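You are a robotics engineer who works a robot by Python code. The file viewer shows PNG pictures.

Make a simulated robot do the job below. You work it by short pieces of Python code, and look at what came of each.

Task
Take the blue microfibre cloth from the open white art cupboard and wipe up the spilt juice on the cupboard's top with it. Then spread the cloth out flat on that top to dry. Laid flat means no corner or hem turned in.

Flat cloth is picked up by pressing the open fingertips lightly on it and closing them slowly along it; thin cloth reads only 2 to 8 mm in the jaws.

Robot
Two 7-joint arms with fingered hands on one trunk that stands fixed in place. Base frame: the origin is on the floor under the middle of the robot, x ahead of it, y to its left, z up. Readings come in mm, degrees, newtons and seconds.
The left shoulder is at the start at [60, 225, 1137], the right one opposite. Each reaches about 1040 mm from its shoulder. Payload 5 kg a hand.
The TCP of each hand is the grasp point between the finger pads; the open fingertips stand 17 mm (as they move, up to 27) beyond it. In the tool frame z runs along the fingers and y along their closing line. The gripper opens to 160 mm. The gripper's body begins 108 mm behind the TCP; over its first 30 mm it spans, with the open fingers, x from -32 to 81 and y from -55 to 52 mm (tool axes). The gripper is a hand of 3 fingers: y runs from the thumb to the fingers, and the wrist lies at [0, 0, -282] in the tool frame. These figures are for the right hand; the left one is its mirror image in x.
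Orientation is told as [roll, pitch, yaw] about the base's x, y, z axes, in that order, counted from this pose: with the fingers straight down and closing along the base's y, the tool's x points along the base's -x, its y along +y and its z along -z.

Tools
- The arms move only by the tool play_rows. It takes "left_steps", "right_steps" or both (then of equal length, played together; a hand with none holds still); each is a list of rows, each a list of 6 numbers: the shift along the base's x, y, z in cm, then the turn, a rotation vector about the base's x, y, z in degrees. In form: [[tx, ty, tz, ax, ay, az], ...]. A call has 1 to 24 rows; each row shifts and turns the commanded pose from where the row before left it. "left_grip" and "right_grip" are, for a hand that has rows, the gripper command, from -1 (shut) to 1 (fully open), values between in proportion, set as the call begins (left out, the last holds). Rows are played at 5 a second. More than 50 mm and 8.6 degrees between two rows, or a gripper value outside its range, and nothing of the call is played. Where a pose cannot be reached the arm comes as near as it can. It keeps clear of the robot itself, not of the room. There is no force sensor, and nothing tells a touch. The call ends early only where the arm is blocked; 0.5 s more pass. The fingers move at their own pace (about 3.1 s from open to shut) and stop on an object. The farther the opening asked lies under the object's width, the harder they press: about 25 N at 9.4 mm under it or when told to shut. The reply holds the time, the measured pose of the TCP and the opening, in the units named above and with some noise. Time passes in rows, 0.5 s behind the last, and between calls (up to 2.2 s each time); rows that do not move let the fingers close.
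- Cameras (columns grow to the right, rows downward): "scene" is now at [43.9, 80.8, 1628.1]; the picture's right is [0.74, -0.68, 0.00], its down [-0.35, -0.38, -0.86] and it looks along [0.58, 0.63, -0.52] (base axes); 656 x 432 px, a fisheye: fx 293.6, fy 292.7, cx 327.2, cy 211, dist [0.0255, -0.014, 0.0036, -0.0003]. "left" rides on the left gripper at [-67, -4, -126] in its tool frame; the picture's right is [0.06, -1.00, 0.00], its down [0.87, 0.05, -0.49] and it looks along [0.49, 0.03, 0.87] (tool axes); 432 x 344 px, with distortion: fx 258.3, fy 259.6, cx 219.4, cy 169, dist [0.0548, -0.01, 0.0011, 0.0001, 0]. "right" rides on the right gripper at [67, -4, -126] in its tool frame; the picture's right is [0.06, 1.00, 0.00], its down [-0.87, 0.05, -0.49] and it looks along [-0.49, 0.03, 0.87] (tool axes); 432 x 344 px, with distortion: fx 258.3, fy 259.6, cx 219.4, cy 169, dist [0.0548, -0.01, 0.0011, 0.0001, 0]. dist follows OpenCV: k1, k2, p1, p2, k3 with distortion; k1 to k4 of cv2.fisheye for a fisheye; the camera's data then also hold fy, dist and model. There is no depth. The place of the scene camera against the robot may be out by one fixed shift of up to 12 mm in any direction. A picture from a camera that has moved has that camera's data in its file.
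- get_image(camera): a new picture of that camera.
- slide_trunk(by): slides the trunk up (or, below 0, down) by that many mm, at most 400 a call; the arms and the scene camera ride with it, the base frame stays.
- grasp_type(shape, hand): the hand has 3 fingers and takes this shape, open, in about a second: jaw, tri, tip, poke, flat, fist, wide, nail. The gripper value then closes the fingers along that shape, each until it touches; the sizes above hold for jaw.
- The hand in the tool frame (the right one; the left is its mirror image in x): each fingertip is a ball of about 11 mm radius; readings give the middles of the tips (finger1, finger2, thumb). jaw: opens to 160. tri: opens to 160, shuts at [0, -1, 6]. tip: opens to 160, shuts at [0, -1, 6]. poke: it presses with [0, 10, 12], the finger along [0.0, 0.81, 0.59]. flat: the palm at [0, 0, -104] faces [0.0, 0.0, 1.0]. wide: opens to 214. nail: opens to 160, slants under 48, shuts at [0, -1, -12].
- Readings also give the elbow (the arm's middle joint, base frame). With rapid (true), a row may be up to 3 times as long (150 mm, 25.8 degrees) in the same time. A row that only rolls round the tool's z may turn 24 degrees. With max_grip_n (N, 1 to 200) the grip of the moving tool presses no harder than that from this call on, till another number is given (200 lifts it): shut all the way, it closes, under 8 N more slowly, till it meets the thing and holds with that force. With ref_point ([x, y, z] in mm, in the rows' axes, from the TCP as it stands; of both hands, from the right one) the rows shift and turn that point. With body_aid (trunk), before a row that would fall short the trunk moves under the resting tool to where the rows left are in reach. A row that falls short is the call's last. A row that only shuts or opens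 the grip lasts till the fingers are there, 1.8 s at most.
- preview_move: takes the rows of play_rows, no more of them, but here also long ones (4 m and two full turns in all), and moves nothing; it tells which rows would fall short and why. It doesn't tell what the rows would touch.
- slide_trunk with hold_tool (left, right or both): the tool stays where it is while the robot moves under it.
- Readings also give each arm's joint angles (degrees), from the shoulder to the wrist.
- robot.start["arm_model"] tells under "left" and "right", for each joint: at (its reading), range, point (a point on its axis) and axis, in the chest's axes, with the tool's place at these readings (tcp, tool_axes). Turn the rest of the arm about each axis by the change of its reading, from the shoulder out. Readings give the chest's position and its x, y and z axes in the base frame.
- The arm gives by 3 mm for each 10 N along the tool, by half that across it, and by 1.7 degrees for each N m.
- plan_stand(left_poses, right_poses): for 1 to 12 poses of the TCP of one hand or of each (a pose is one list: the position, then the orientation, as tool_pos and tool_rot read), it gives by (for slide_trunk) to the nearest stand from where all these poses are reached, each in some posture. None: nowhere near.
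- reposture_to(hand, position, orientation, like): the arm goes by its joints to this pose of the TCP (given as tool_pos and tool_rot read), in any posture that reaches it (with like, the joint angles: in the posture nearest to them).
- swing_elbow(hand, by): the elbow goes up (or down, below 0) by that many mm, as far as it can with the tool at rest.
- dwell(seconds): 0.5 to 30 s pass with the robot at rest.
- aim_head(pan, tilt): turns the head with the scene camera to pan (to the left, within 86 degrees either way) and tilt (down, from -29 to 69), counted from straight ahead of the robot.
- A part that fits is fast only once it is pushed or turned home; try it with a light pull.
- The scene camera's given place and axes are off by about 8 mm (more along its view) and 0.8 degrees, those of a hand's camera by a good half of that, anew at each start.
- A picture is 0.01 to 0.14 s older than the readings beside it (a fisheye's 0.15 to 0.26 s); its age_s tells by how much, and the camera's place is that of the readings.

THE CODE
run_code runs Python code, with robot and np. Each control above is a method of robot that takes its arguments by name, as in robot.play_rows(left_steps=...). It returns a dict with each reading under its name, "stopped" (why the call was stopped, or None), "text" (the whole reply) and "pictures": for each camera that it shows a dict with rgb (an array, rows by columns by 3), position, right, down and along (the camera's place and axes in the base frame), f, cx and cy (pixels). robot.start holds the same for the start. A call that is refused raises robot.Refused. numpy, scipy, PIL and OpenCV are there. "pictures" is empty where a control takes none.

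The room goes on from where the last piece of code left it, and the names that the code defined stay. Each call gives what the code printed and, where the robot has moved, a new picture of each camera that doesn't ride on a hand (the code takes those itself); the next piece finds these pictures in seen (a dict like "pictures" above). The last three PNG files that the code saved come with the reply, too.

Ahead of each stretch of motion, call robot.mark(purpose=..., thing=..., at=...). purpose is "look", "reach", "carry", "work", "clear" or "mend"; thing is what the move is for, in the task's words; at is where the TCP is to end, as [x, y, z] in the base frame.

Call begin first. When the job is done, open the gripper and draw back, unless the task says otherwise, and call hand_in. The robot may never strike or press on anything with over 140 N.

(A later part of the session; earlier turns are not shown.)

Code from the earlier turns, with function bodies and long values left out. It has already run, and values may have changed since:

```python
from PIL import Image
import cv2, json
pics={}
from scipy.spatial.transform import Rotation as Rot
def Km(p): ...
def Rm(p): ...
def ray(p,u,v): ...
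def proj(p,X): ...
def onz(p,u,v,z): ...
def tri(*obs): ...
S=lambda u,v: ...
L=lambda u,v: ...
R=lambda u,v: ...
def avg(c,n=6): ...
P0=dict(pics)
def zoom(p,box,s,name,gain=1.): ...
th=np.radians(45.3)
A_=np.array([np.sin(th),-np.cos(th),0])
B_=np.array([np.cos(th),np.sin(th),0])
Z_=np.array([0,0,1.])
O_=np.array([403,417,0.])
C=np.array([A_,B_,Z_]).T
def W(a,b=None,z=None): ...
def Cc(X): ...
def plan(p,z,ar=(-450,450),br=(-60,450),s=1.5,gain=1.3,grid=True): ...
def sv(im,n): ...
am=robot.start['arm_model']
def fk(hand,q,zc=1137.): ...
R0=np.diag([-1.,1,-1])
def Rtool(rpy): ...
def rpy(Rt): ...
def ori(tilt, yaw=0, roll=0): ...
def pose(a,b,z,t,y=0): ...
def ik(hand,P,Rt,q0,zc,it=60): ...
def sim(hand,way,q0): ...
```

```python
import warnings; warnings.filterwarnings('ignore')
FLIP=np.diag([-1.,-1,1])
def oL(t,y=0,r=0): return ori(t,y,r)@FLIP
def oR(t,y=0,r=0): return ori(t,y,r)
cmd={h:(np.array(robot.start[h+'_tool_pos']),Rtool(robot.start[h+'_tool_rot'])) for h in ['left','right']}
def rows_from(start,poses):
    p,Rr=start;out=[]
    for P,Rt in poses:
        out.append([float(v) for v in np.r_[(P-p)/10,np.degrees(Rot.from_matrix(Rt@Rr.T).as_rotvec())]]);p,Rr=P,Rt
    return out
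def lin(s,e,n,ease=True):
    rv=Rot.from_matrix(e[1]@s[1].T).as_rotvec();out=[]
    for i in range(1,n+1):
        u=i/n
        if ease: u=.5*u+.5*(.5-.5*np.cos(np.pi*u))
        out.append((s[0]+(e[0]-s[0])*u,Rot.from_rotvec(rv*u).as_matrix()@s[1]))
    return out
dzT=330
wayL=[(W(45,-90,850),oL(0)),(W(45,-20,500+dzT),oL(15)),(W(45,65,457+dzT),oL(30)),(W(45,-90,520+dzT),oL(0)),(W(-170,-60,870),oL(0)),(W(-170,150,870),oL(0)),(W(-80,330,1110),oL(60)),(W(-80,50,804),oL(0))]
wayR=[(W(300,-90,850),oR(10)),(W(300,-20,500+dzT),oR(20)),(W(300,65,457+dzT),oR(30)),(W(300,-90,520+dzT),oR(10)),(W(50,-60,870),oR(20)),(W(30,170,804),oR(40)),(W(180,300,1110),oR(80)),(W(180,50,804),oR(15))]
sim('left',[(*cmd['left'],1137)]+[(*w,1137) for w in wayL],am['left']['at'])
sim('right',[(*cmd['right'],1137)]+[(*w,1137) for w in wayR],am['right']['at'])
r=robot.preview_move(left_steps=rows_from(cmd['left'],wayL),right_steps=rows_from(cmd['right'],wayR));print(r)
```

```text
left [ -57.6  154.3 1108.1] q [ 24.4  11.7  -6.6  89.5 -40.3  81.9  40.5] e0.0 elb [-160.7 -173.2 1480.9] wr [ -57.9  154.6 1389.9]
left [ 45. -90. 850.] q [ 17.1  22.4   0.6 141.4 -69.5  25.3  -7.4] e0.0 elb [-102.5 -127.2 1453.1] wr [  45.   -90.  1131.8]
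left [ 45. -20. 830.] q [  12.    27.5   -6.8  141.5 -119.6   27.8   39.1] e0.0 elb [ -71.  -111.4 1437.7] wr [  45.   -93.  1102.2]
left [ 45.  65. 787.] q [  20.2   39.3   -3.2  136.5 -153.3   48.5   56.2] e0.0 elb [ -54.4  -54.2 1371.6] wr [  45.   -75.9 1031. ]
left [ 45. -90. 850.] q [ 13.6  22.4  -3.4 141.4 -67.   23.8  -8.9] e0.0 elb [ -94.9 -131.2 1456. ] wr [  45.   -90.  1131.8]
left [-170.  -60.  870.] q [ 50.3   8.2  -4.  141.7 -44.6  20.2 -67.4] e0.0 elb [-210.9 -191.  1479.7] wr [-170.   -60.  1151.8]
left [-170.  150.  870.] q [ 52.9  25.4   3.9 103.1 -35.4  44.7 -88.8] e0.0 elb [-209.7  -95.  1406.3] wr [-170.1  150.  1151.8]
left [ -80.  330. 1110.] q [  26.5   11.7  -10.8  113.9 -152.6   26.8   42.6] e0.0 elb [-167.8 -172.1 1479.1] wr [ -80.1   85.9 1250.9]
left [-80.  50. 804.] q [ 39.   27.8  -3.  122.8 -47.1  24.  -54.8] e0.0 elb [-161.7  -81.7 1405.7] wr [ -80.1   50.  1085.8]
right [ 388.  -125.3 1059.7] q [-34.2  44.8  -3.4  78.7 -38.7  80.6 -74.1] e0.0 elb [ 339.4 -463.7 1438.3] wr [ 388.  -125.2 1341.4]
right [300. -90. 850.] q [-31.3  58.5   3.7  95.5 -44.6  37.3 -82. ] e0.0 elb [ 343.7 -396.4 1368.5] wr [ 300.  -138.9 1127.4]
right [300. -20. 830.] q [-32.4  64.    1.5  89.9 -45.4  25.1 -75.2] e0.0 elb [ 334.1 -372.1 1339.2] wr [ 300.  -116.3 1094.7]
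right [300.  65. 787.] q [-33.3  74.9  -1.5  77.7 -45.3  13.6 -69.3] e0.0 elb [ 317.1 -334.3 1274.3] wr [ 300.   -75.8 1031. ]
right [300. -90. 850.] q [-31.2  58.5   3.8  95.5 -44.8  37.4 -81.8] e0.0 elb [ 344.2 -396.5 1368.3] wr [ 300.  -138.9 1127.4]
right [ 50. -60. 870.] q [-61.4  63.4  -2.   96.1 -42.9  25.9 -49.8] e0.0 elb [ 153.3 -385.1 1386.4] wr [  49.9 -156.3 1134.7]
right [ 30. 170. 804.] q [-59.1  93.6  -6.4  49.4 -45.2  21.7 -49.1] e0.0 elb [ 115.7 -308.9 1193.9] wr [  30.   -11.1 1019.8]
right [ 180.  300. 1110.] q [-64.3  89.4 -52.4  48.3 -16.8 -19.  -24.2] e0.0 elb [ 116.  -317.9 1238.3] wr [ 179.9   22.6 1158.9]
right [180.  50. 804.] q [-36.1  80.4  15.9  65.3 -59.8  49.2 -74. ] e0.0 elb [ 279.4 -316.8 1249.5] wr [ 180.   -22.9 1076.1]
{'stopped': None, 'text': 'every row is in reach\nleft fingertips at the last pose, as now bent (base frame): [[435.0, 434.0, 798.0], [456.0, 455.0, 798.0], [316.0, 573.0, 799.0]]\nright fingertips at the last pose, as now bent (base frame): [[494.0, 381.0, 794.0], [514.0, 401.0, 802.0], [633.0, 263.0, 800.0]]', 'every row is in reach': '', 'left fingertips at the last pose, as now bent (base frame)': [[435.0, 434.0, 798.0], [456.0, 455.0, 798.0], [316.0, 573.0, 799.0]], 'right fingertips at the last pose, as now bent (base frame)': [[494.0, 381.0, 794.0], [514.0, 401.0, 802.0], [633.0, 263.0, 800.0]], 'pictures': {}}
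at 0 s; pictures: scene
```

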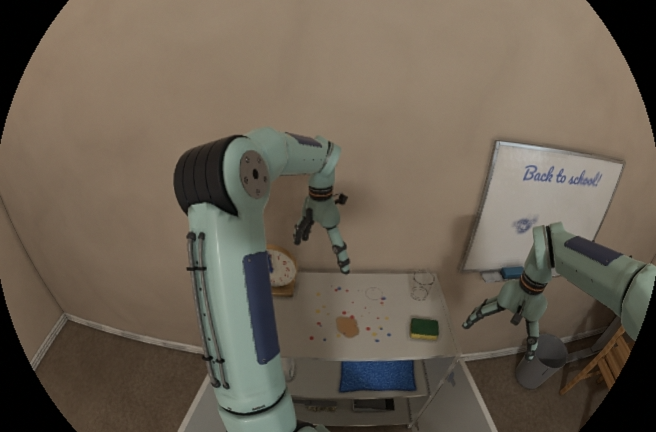

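```python
last=None
def show(r):
    global last; last=r
    print('t',r.get('time'),'stopped',r['stopped'],'chest',r.get('chest position'))
    for h in ['left','right']:
        P=np.array(r[h+'_tool_pos']);Rt=Rtool(r[h+'_tool_rot'])
        print(h,Cc(P),'err',C.T@(P-cmd[h][0]),'rerr',C.T@np.degrees(Rot.from_matrix(Rt@cmd[h][1].T).as_rotvec()),'gap',r[h+'_finger_gap'],'elb',Cc(r[h+'_elbow']),'q',r[h+'_joint angles'])
        print('   tips',r[h+'_fingertips'],'->',Cc(P+np.array(r[h+'_fingertips'])@Rt.T).round(1).tolist())
def play(Lp=None,Rp=None,quiet=False,**kw):
    a={}
    if Lp: a['left_steps']=rows_from(cmd['left'],Lp)
    if Rp: a['right_steps']=rows_from(cmd['right'],Rp)
    r=robot.play_rows(**a,**kw)
    if Lp: cmd['left']=Lp[-1]
    if Rp: cmd['right']=Rp[-1]
    if not quiet or r['stopped']: show(r)
    if r['stopped']: print(r['text'])
    return r
def g(mm): return float(-1+2*mm/160)
robot.mark(purpose='reach',thing='blue microfibre cloth',at=[float(v) for v in W(45,-90,915)])
r=robot.grasp_type(shape='tip',hand='left');r=robot.grasp_type(shape='tip',hand='right');show(r)
r=play(lin(cmd['left'],(W(45,-90,915),oL(0)),21),lin(cmd['right'],(W(295,-90,915),oR(5)),21),left_grip=g(70),right_grip=g(70))
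print(r['text'])
def hands(s=2,n=3):
    for c in ['left','right']:
        pics[c]=avg(c,n); im=Image.fromarray(pics[c]['rgb']); im.resize((im.width*s,im.height*s),Image.BICUBIC).save(c+'.png')
hands()
```

```text
t 1.8 stopped None chest [0.5, -0.7, 1137.1]
left [ -57.5  154.3 1108.1] err [ 0.1 -0.   0. ] rerr [0. 0. 0.] gap 159.9 elb [-162.2 -173.2 1480.6] q [24.3, 11.6, -6.5, 89.7, -40.4, 81.9, 40.7]
   tips [[-14.9, 90.7, 6.3], [14.9, 91.3, 6.3], [0.5, -91.9, 4.8]] -> [[-110.7, 229.3, 1101.6], [-132.3, 208.7, 1101.6], [6.8, 88.6, 1103.5]]
right [ 388.1 -125.4 1059.7] err [ 0.1 -0.1  0. ] rerr [0. 0. 0.] gap 159.9 elb [ 337.7 -465.5 1437.2] q [-34.2, 44.8, -3.4, 78.5, -38.7, 80.7, -74.2]
   tips [[15.4, 89.5, 7.0], [-14.6, 89.5, 7.2], [-0.4, -92.6, 4.8]] -> [[314.2, -72.6, 1052.7], [335.5, -51.5, 1052.5], [453.5, -190.9, 1054.9]]
t 6.5 stopped None chest [0.6, -0.9, 1137.1]
left [ 46.1 -91.  916.5] err [ 1.1 -1.   1.5] rerr [ 0.1 -0.1 -0.2] gap 69.7 elb [-139.4 -178.5 1487.6] q [17.9, 11.9, 5.8, 140.6, -53.2, 35.4, -27.2]
   tips [[-14.3, 45.1, 6.2], [15.1, 44.5, 5.6], [-0.2, -47.3, 5.3]] -> [[91.2, -105.4, 910.4], [90.7, -76.0, 911.0], [-1.2, -91.0, 911.1]]
right [295.2 -89.3 915.6] err [0.2 0.7 0.6] rerr [-0.1  0.1  0. ] gap 69.8 elb [ 339.  -409.2 1387. ] q [-32.3, 55.4, 6.8, 88.8, -43.6, 55.1, -92.1]
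   tips [[14.9, 45.1, 6.5], [-14.3, 45.4, 6.0], [-0.2, -46.9, 5.5]] -> [[250.1, -103.6, 907.9], [249.8, -74.5, 910.9], [342.1, -88.6, 910.1]]
time: 6.5
left_tool_pos: [371.8, 319.9, 916.5]
left_tool_rot: [0.1, 0.1, -134.9]
left_finger_gap: 69.7
left_shape: tip
left_fingertips: [[-14.3, 45.1, 6.2], [15.1, 44.5, 5.6], [-0.2, -47.3, 5.3]]
left_joint angles: [17.9, 11.9, 5.8, 140.6, -53.2, 35.4, -27.2]
left_elbow: [178.4, 388.2, 1487.6]
right_tool_pos: [550.0, 145.9, 915.6]
right_tool_rot: [0.1, -4.9, 45.3]
right_finger_gap: 69.8
right_shape: tip
right_fingertips: [[14.9, 45.1, 6.5], [-14.3, 45.4, 6.0], [-0.2, -46.9, 5.5]]
right_joint angles: [-32.3, 55.4, 6.8, 88.8, -43.6, 55.1, -92.1]
right_elbow: [356.1, -112.3, 1387.0]
left joints allow a turn about the tool's z of: [150.0, -320.0]
right joints allow a turn about the tool's z of: [340.0, -90.0]
trunk travel left (down, up): [-525.0, 65.0]
chest position: [0.6, -0.9, 1137.1]
chest axes: [[1.0, 0.0, -0.0002], [0.0, 1.0, 0.0], [0.0002, 0.0, 1.0]]
head pan, tilt: [47.5, 31.1]
at 7 s; pictures: scene, left.png, right.png
```

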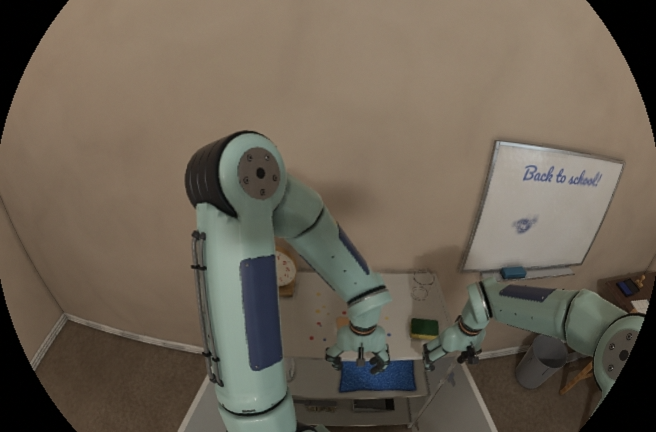

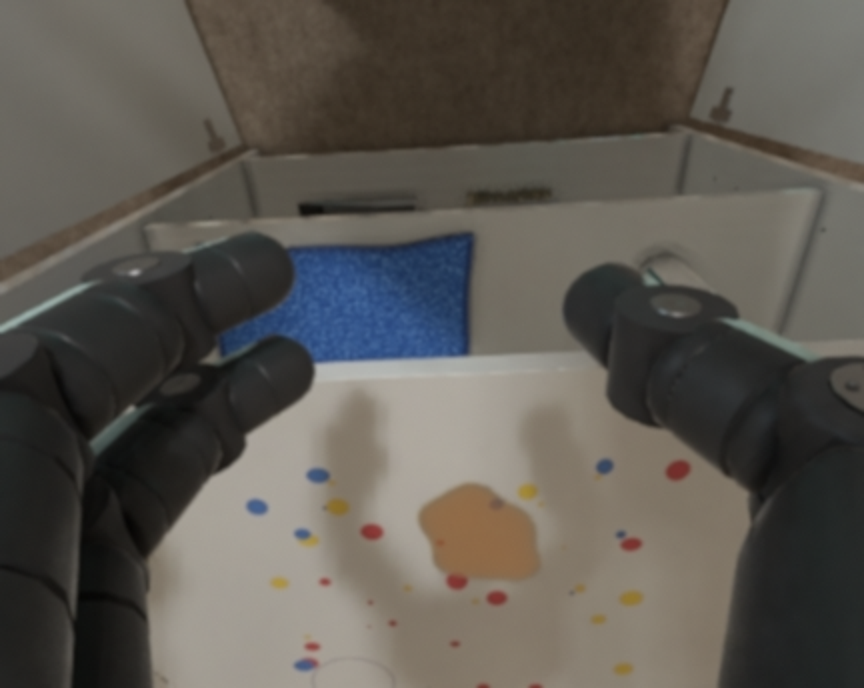

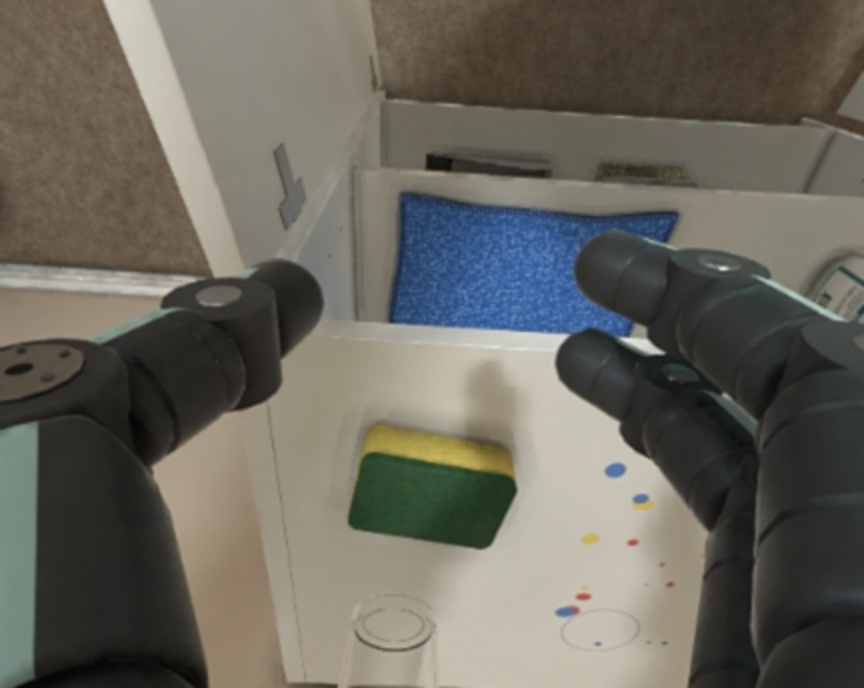

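```python
P1=dict(pics)
for n,o in dict(blue1=(L(317,475),R(615,470)),blue2=(L(302,534),R(640,498)),yel=(L(279,583),R(590,539)),red=(L(325,581),R(632,542)),red2=(L(312,646),R(583,596)),FL=(L(474,233),R(679,212)),shelfFR=(L(145,225),R(355,168))).items():
    X,e=tri(*o);print(n,Cc(X),e)
L0=lambda u,v:(P0['left'],(u+.5)/2-.5,(v+.5)/2-.5)
R0_=lambda u,v:(P0['right'],(u+.5)/2-.5,(v+.5)/2-.5)
for n,o in dict(red1=(L(678,470),L0(481,237)),blue=(L(604,466),L0(521,201)),yel=(L(623,669),L0(286,38)),yel2=(L(630,598),L0(382,122)),red=(L(497,598),L0(470,15)),bl2=(L(317,475),L0(707,10)),FR=(R(401,193),R0_(546,170))).items():
    X,e=tri(*o);print(n,Cc(X),e)
sv(np.vstack([plan(pics['left'],440,ar=(-100,450),br=(-30,220),s=2,gain=1.4),plan(pics['right'],440,ar=(-100,450),br=(-30,220),s=2,gain=1.)]),'a.png')
sv(np.vstack([plan(pics['left'],787,ar=(-200,450),br=(-30,400),s=1.3,gain=1.4),plan(pics['right'],787,ar=(-200,450),br=(-30,400),s=1.3,gain=1.)]),'b.png')
```

```text
blue1 [150.3 116.  763.7] [7.8 7.8]
blue2 [148.2 109.5 807.3] [2.9 2.9]
yel [171.9 153.9 808.5] [3. 3.]
red [141.1 156.3 807.2] [2.9 2.9]
red2 [161.7 225.  808.7] [3.4 3.4]
FL [ 15.   32.8 460.7] [0.3 0.3]
shelfFR [379.5   0.  474. ] [1.5 1.5]
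red1 [-89.5  78.1 801.6] [0.8 0.8]
blue [-45.3  73.7 800.5] [1. 1.]
yel [-75.6 282.3 804.2] [0.7 0.7]
yel2 [-73.4 198.2 802.4] [1.1 1.1]
red [ 21.5 193.5 802.7] [1.4 1.4]
bl2 [131.1  69.8 800.7] [2.1 2.1]
FR [332.5  44.4 420.6] [1.4 1.4]
at 7 s; pictures: a.png, b.png
```

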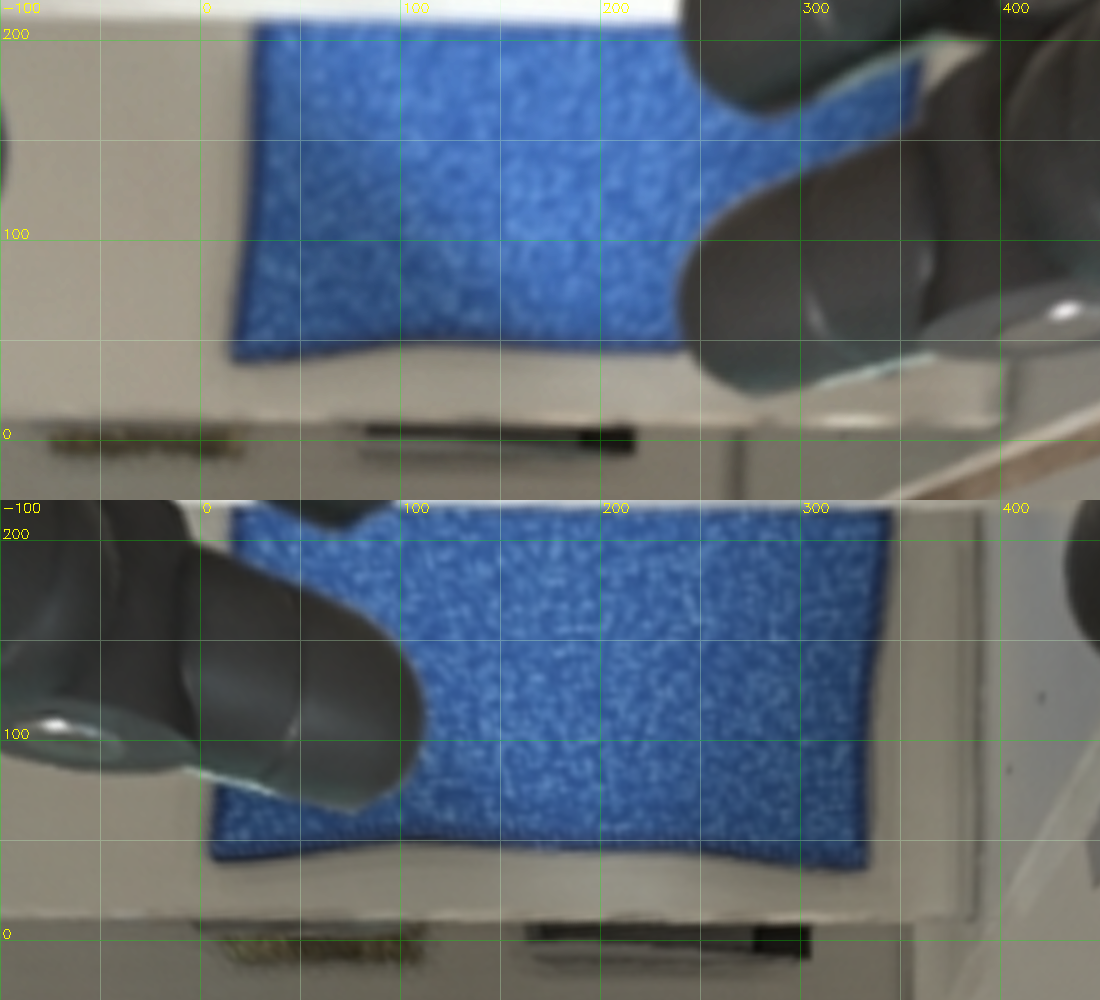

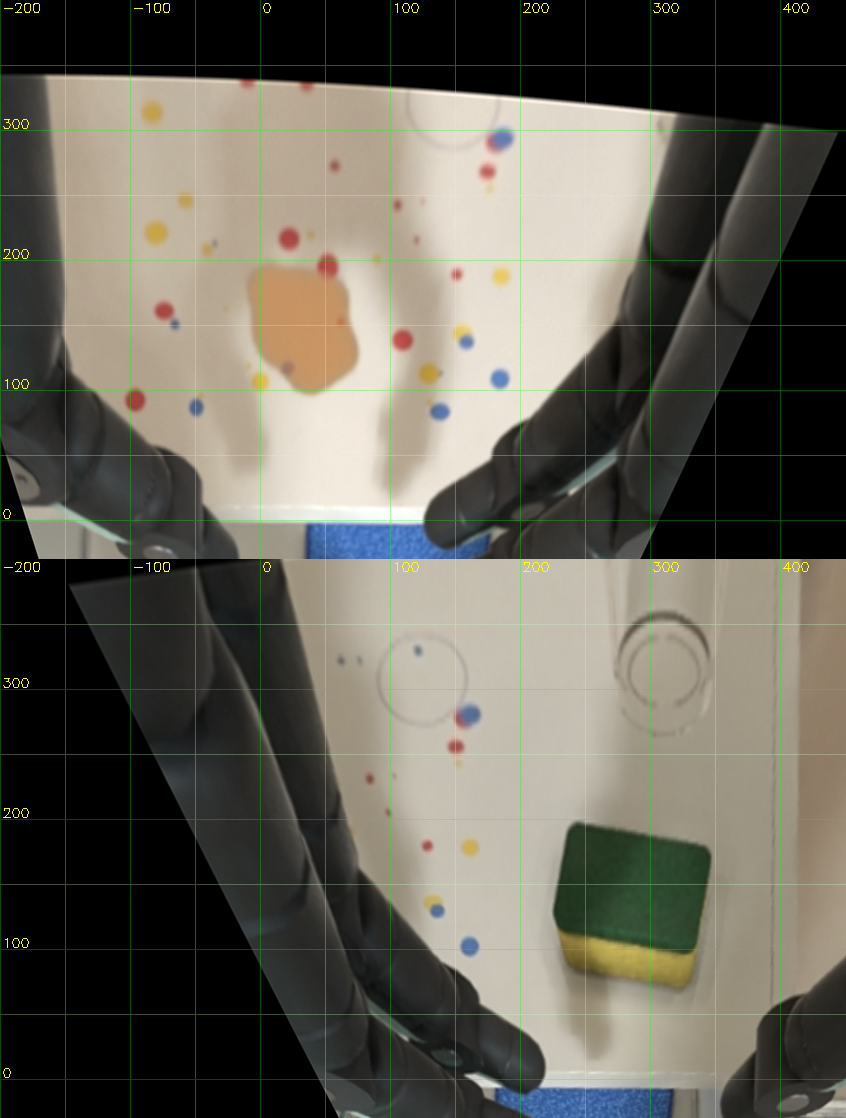

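```python
def slide(by):
    z0=last['chest position'][2]
    r=robot.slide_trunk(by=by)
    for h in cmd: cmd[h]=(cmd[h][0]+Z_*(r['chest position'][2]-z0),cmd[h][1])
    show(r);return r
robot.mark(purpose='reach',thing='blue microfibre cloth',at=[float(v) for v in W(45,-90,525)])
r=slide(-390)
hands()
pics['scene']=avg('scene')
P2=dict(pics)
```

```text
t 11.7 stopped None chest [-0.4, -0.5, 746.9]
left [ 46.3 -89.6 527.5] err [1.3 0.4 2.7] rerr [ 0.1 -0.2  0.1] gap 69.7 elb [-144.2 -180.3 1095.6] q [19.7, 11.8, 7.6, 140.5, -53.6, 35.9, -27.0]
   tips [[-14.3, 45.1, 6.2], [15.1, 44.5, 5.6], [-0.2, -47.3, 5.3]] -> [[91.4, -103.8, 521.4], [90.8, -74.4, 522.1], [-1.0, -89.8, 522.0]]
right [293.8 -89.5 526.8] err [-1.2  0.5  2. ] rerr [-0.1  0.1  0. ] gap 69.8 elb [ 336.7 -410.1  999.7] q [-32.4, 55.3, 6.5, 89.0, -43.3, 54.9, -92.2]
   tips [[14.9, 45.1, 6.5], [-14.3, 45.4, 6.0], [-0.2, -46.9, 5.5]] -> [[248.7, -103.8, 519.1], [248.4, -74.8, 522.1], [340.7, -88.8, 521.3]]
at 12 s; pictures: scene, left.png, right.png
```

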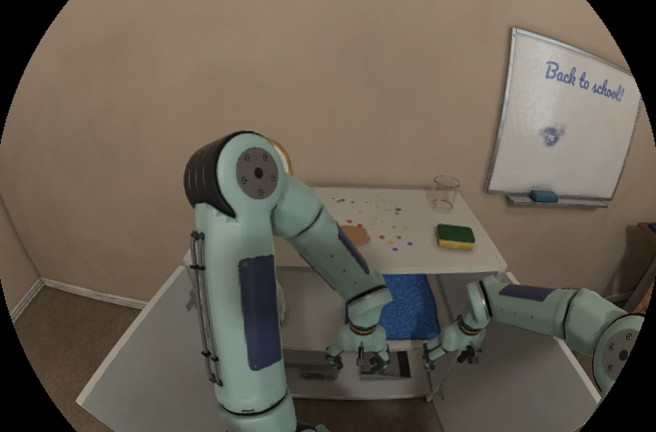

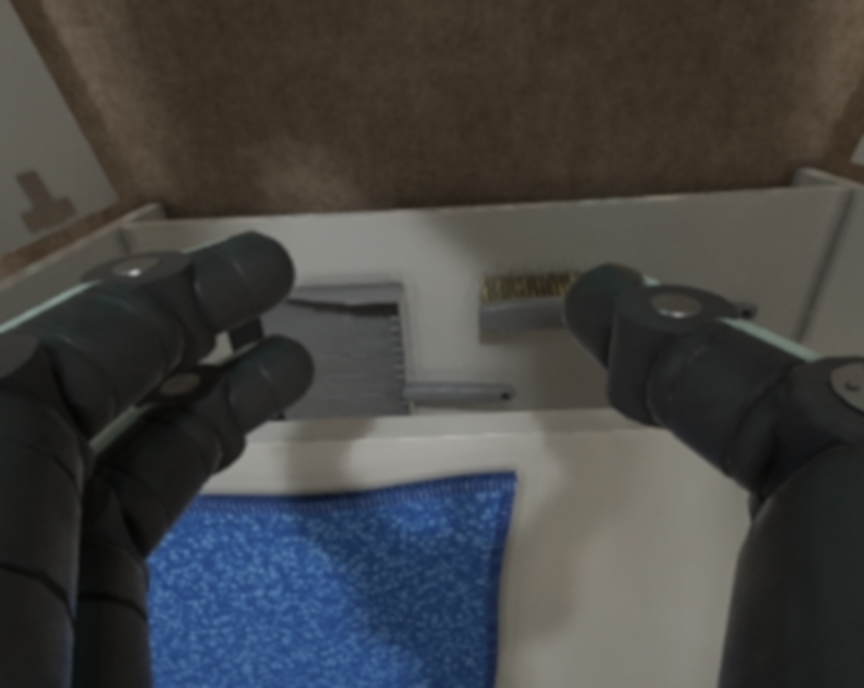

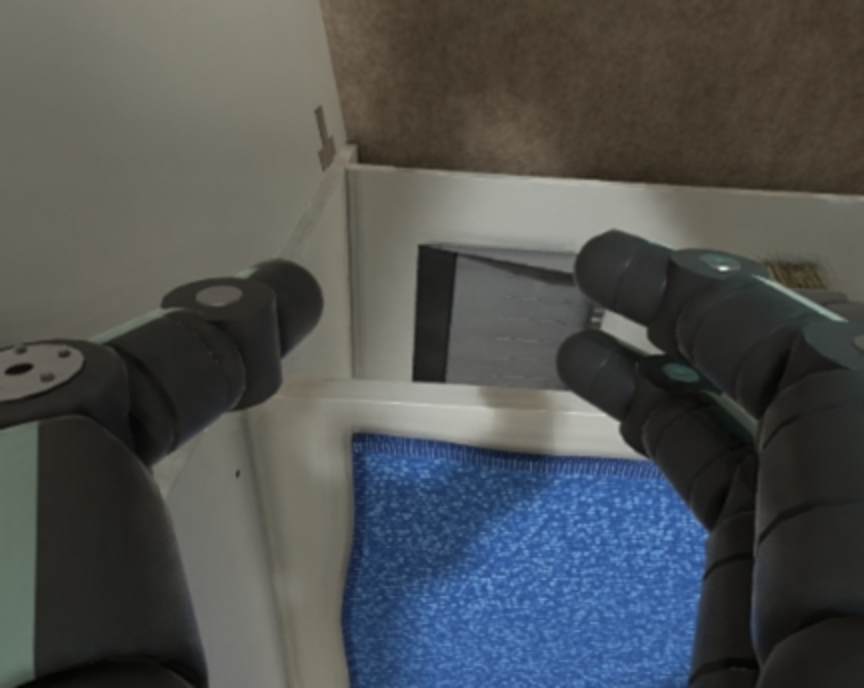

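```python
zoom(P2['scene'],(290,170,530,410),5,'a.png',1.5)
dotsL={'r1':(678,470),'b1':(604,466),'y1':(623,669),'y2':(630,598),'r2':(497,598),'b2':(317,475),'b3':(257,507),'y3':(279,583),'r3':(325,581),'r4':(372,531),'r5':(631,544),'r6':(312,646),'y4':(527,492),'y5':(598,619)}
L1=lambda u,v:(P1['left'],(u+.5)/2-.5,(v+.5)/2-.5)
D0={k:onz(*L1(*v),802) for k,v in dotsL.items()}
def blob(p,u,v,col,rad):
    im=p['rgb'].astype(float);H,Wd=im.shape[:2]
    if not(rad<u<Wd-rad-1 and rad<v<H-rad-1):return None
    s=im.sum(2)+1
    f={'r':(im[...,0]-im[...,1])/s,'b':(im[...,2]-im[...,0])/s,'y':(im[...,1]-im[...,2])/s}[col]
    yy,xx=np.mgrid[:H,:Wd]
    m=(xx-u)**2+(yy-v)**2<=rad**2
    bg=np.median(f[(xx-u)**2+(yy-v)**2<=(2*rad)**2])
    ff=np.where(m,f-bg,0);j=np.unravel_index(ff.argmax(),ff.shape);pk=ff[j]
    if pk<0.025:return None
    n,lab=cv2.connectedComponents((((f-bg)>pk*.4)).astype(np.uint8));mm=lab==lab[j]
    if mm.sum()>200:return None
    w=(f-bg-pk*.35)*mm
    return (w*xx).sum()/w.sum(),(w*yy).sum()/w.sum()
obs=[]
for nm,P_ in [('P0',P0),('P1',P1),('P2',P2)]:
  for c in ['scene','left','right']:
    if (nm,c) in [('P1','scene'),('P2','left'),('P2','right'),('P0','right')]:continue
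    p=P_[c]
    for k,X in D0.items():
        u,v=proj(p,X)[0]; b=blob(p,u,v,k[0],5 if c=='scene' else 8)
        if b: obs.append((c,p,k,b)); print(nm,c,k,np.array(b)-[u,v],end=' | ')
    print()
```

```text
P0 scene r1 [-1.8  2.7] | P0 scene b1 [-2.   2.6] | P0 scene y1 [-2.3  3.4] | P0 scene y2 [-2.2  3.1] | P0 scene r2 [-2.4  3. ] | P0 scene b2 [-2.9  2.3] | P0 scene b3 [-3.1  2.4] | P0 scene y3 [-3.2  2.7] | P0 scene r3 [-3.1  2.5] | P0 scene r4 [-2.6  2.3] | P0 scene r5 [-2.   2.8] | P0 scene r6 [-3.2  2.8] | P0 scene y4 [-2.3  2.7] | P0 scene y5 [-2.3  2.9] | 
P0 left r1 [-1.1  0.4] | P0 left b1 [-1.5  0.8] | P0 left y1 [1.5 2.6] | P0 left y2 [-0.4  1.6] | P0 left r5 [-0.7  1. ] | P0 left y4 [-1.6  1.4] | P0 left y5 [0. 2.] | 
P1 left r1 [-0.2 -0. ] | P1 left b1 [ 0.2 -0. ] | P1 left y1 [-0.  -0.2] | P1 left y2 [ 0.4 -0. ] | P1 left r2 [-0.3 -0.1] | P1 left b2 [0.1 0.1] | P1 left b3 [-0.2 -0.2] | P1 left y3 [ 0.1 -0.2] | P1 left r3 [-0.2  0.2] | P1 left r4 [-0.4  0.3] | P1 left r5 [-0.1 -0.1] | P1 left r6 [-0.   0.1] | P1 left y4 [ 0.2 -0.3] | P1 left y5 [0. 0.] | 
P1 right b3 [ 6.4 -3.7] | P1 right y3 [ 6.6 -4.2] | P1 right r3 [ 5.6 -3.8] | P1 right r6 [ 6.2 -4.1] | 
P2 scene y2 [ 0.9 -2.7] | P2 scene r2 [-2.5  2.8] | P2 scene b2 [-3.2  2.4] | P2 scene b3 [-3.3  2.5] | P2 scene y3 [-3.5  2.6] | P2 scene r3 [-3.2  2.3] | P2 scene r4 [-2.9  2.5] | P2 scene r6 [-3.3  2.7] |
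at 12 s; pictures: a.png
```

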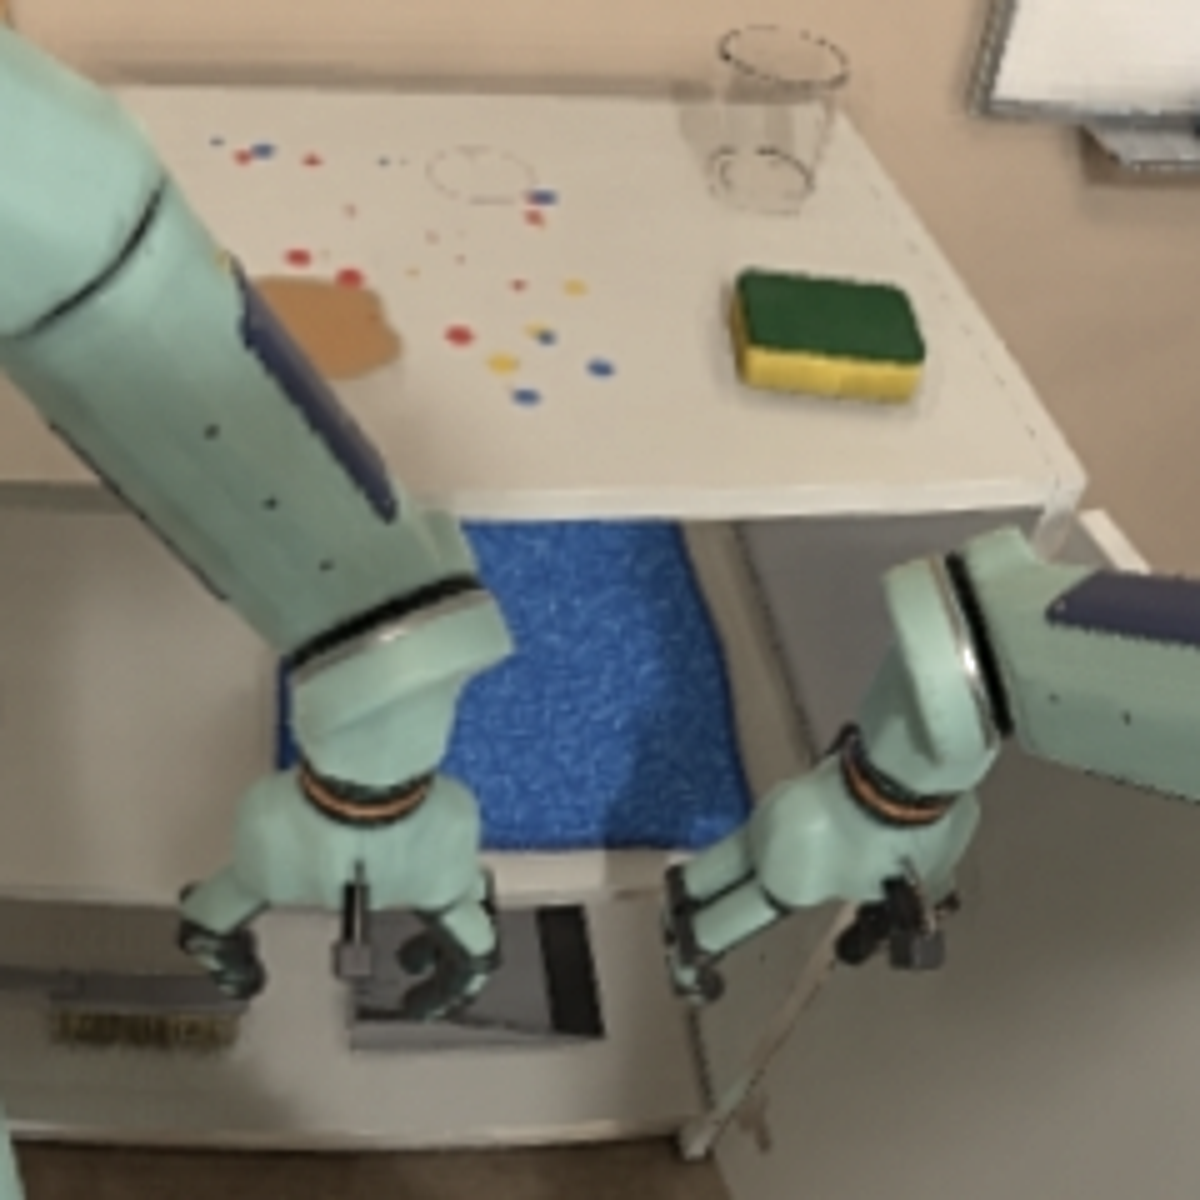

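```python
from scipy.optimize import least_squares
obs=[o for o in obs if not(o[1] is P2['scene'] and o[2]=='y2')]
h2=lambda u,v:((u+.5)/2-.5,(v+.5)/2-.5)
s5=lambda u,v:(290+(u+.5)/5-.5,170+(v+.5)/5-.5)
obs+=[('right',P1['right'],'b2',h2(615,470)) ] if False else []
ob2=[('left',P1['left'],'FL',h2(474,233)),('right',P1['right'],'FL',h2(679,212)),('left',P2['left'],'FL',h2(516,472)),('scene',P0['scene'],'FL',(270+416/6-.5,330+376/6-.5)),
     ('right',P0['right'],'FR',(200+361/5-.5,425/5-.5)),('right',P1['right'],'FR',h2(401,193)),('right',P2['right'],'FR',h2(352,432)),('scene',P0['scene'],'FR',(270+879/6-.5,330+361/6-.5)),
     ('right',P0['right'],'sp',(200+650/5-.5,742/5-.5)),('right',P1['right'],'sp',h2(362,453)),('scene',P2['scene'],'sp',s5(924,362))]
OBS=obs+ob2[:8]
keys=list(D0)
def corr(p,x):
    q=dict(p);M=Rm(p);q['position']=p['position']+M@x[:3];M2=M@Rot.from_rotvec(np.radians(x[3:6])).as_matrix()
    q['right'],q['down'],q['along']=M2.T;return q
ci={'scene':0,'left':6,'right':12}
def unpack(x):
    X={k:np.r_[x[20+2*i:22+2*i],x[18]] for i,k in enumerate(keys)};n=20+2*len(keys)
    X['FL']=np.r_[x[n:n+2],x[19]];X['FR']=np.r_[x[n+2:n+4],x[19]];return X
def res(x):
    X=unpack(x);r=[]
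    for c,p,k,uv in OBS: r+=list((proj(corr(p,x[ci[c]:ci[c]+6]),X[k])[0]-uv)/(.7 if k[0]=='F' else .4))
    r+=list(x[:6]/[7,7,9,.5,.5,.5])+list(x[6:12]/[2.5,2.5,3.5,.3,.3,.3])+list(x[12:18]/[2.5,2.5,3.5,.3,.3,.3])
    return np.array(r)
x0=np.r_[np.zeros(18),802,450,np.concatenate([D0[k][:2] for k in keys]),W(10,40,0)[:2],W(330,40,0)[:2]]
sol=least_squares(res,x0,loss='soft_l1');x=sol.x
cov=np.linalg.inv(sol.jac.T@sol.jac);sd=np.sqrt(np.diag(cov))
print(x[:18].reshape(3,6).round(2),x[18:20],sd[18:20],np.abs(res(x)).max(),np.sqrt((res(x)**2).mean()))
XX=unpack(x);print({k:Cc(v) for k,v in XX.items()})
CAL={c:x[ci[c]:ci[c]+6] for c in ci}
fix=lambda p,c:corr(p,CAL[c])
zT,zS=x[18],x[19]
sv(np.vstack([plan(fix(P2['left'],'left'),zS,ar=(-50,420),br=(-30,200),s=2.5,gain=1.4),plan(fix(P2['right'],'right'),zS,ar=(-50,420),br=(-30,200),s=2.5,gain=1.2)]),'a.png')
sv(plan(fix(P2['scene'],'scene'),zS,ar=(-300,450),br=(-30,450),s=1.5),'b.png')
sv(plan(fix(P0['scene'],'scene'),zT),'c.png')
```

```text
[[-1.9 -1.   6.2  0.1  0.5  0.1]
 [ 2.7 -0.5  8.3  0.1  0.1 -0.2]
 [-2.1  2.4 -1.9  0.2 -0.1  0. ]] [799.  449.9] [3.1 3.6] 2.375863464555168 0.3855785090952008
{'r1': array([-88.8,  75.7, 799. ]), 'b1': array([-45.5,  70.6, 799. ]), 'y1': array([-77. , 278.2, 799. ]), 'y2': array([-74.1, 193.8, 799. ]), 'r2': array([ 20.1, 189.8, 799. ]), 'b2': array([127.5,  68. , 799. ]), 'b3': array([169.6,  91.3, 799. ]), 'y3': array([170.2, 164. , 799. ]), 'r3': array([138.7, 165.2, 799. ]), 'r4': array([100.7, 118.7, 799. ]), 'r5': array([-68.4, 138.8, 799. ]), 'r6': array([160.1, 237.6, 799. ]), 'y4': array([ -0.1,  89.1, 799. ]), 'y5': array([-53.3, 216.5, 799. ]), 'FL': array([ 12. ,  37.1, 449.9]), 'FR': array([335.3,  31.3, 449.9])}
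at 12 s; pictures: a.png, b.png, c.png
```

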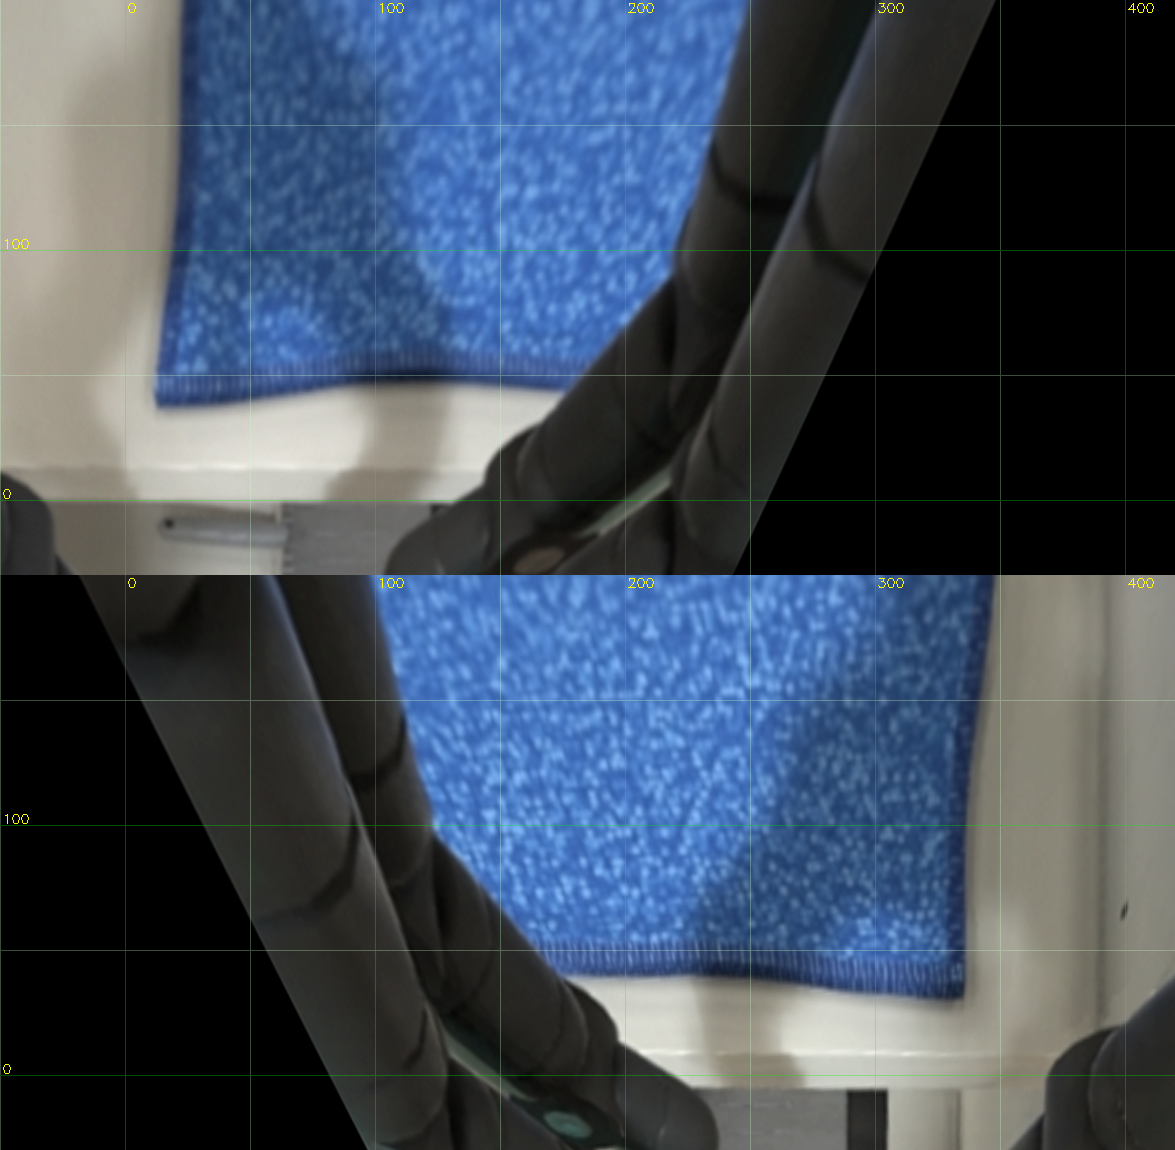

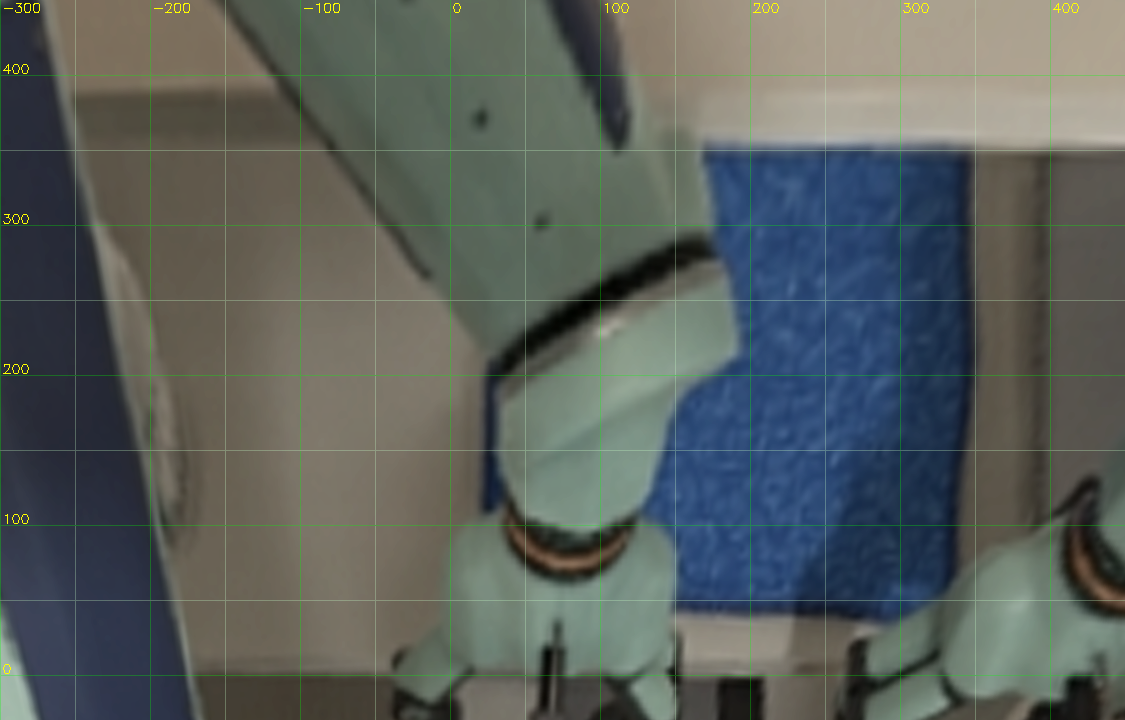

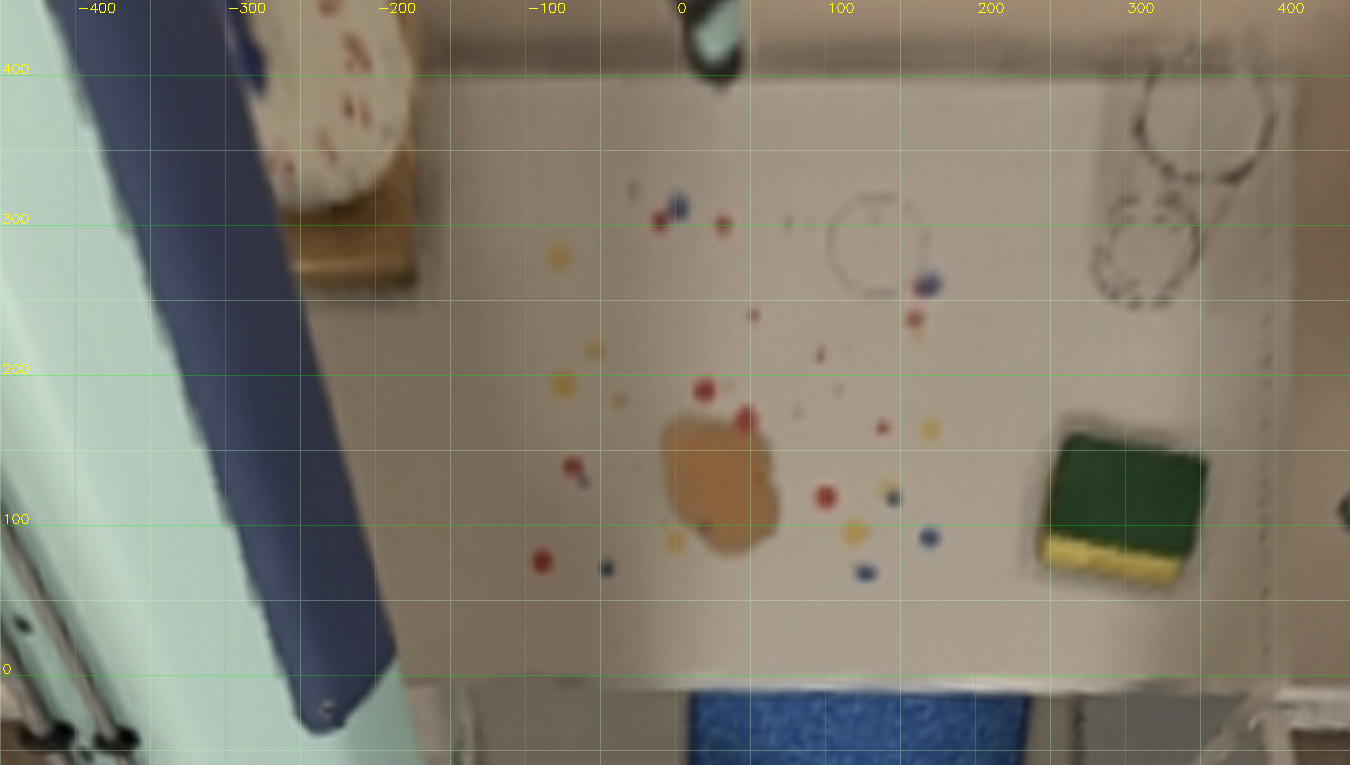

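```python
def tips_tool(hand,gap):
    s=1 if hand=='right' else -1;y=gap/2
    return np.array([[15*s,y+10.3,6.2],[-15*s,y+10.3,6.0],[0,-y-12,5.4]])
def pinch_pose(hand,f,tilt,gap,rmax=12,yaw=0):
    # f: (a,b,z) of the middle of the lower fingertip; rolled so that the thumb is level with it
    T=tips_tool(hand,gap);o=oR if hand=='right' else oL;s=1 if hand=='right' else -1
    rs=np.linspace(0,rmax,121);d=[abs((o(tilt,yaw,s*r)@(T[2]-T[0]))[2]) for r in rs]
    Rt=o(tilt,yaw,s*rs[int(np.argmin(d))]);return W(f)-Rt@T[0],Rt
fL=np.array([117,59,461.]);fR=np.array([234,51,461.])
tL,tR=31,27
eL=pinch_pose('left',fL+[0,0,9],tL,70);eR=pinch_pose('right',fR+[0,0,9],tR,70)
for h,e in [('left',eL),('right',eR)]:
    print(Cc(e[0]),Cc(e[0]+tips_tool(h,70)@e[1].T),'wrist',Cc(e[0]+e[1]@[0,0,-282]))
def arc(s,e,n,up):
    ps=lin(s,e,n);return [(P+Z_*up*np.sin(np.pi*(i+1)/n),Rt) for i,(P,Rt) in enumerate(ps)]
pL=arc(cmd['left'],eL,12,10);pR=arc(cmd['right'],eR,12,10)
sim('left',[(*cmd['left'],747),(*pL[5],747),(*eL,747)],last['left_joint angles'])
sim('right',[(*cmd['right'],747),(*pR[5],747),(*eR,747)],last['right_joint angles'])
print(robot.preview_move(left_steps=rows_from(cmd['left'],pL),right_steps=rows_from(cmd['right'],pR))['text'])
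robot.mark(purpose='reach',thing='blue microfibre cloth',at=[float(v) for v in eL[0]])
r=play(pL,pR);hands()
```

```text
[ 70.7  68.7 478.9] [[117.   59.  470. ]
 [115.6  84.6 485.6]
 [ 24.3  71.4 470. ]] wrist [ 48.8 -76.6 719.6]
[280.2  61.6 478.6] [[234.   51.  470. ]
 [235.1  77.6 483.8]
 [326.6  64.  469.9]] wrist [300.7 -66.5 729. ]
left [ 45.  -90.  524.8] q [ 19.6  12.2   7.5 140.5 -53.9  35.7 -26.7] e0.0 elb [-142.1 -177.8 1095.8] wr [ 45.  -90.  806.6]
left [ 57.9 -10.7 511.8] q [ 12.3  15.9  -2.2 140.4 -91.3  27.6  11.6] e0.0 elb [-118.6 -163.3 1088.6] wr [ 46.  -86.  783.1]
left [ 70.7  68.7 478.9] q [  18.5   26.6    0.3  138.8 -142.7   40.8   51.9] e0.0 elb [ -91.2 -106.2 1044.8] wr [ 48.8 -76.5 719.4]
right [295.  -90.  524.8] q [-32.4  55.2   6.4  89.4 -43.4  54.4 -91.8] e0.0 elb [ 337.7 -410.   998.4] wr [ 295.  -114.5  805.4]
right [287.6 -14.2 511.7] q [-31.1  60.    7.8  84.1 -42.2  42.1 -87.1] e0.0 elb [ 341.6 -389.9  971.1] wr [298.3 -91.9 782.3]
right [280.2  61.6 478.6] q [-29.9  67.8   8.1  77.5 -41.6  27.7 -81.6] e0.0 elb [ 341.6 -360.6  923.9] wr [300.7 -66.3 728.7]
every row is in reach
left fingertips at the last pose, as now bent (base frame): [[527.0, 377.0, 472.0], [544.0, 396.0, 487.0], [470.0, 450.0, 472.0]]
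right fingertips at the last pose, as now bent (base frame): [[606.0, 289.0, 471.0], [625.0, 307.0, 485.0], [681.0, 233.0, 471.0]]
t 14.6 stopped None chest [-0.4, -0.5, 747.0]
left [ 70.7  70.  480.7] err [0.  1.3 1.8] rerr [-0.2 -0.  -0. ] gap 69.7 elb [ -91.5 -104.7 1046.6] q [18.2, 26.4, 0.0, 138.7, -142.1, 40.2, 51.7]
   tips [[-14.3, 45.1, 6.2], [15.1, 44.5, 5.6], [-0.2, -47.3, 5.3]] -> [[116.8, 60.9, 472.2], [114.8, 85.8, 487.7], [24.0, 72.6, 471.7]]
right [280.5  63.  479.6] err [0.3 1.5 1. ] rerr [-0.  -0.1 -0. ] gap 69.8 elb [ 339.7 -359.9  923. ] q [-29.8, 67.9, 8.2, 77.1, -41.8, 27.9, -81.6]
   tips [[14.9, 45.1, 6.5], [-14.3, 45.4, 6.0], [-0.2, -46.9, 5.5]] -> [[234.5, 52.7, 470.7], [235.3, 78.5, 484.4], [326.8, 65.7, 471.0]]
at 15 s; pictures: scene, left.png, right.png
```

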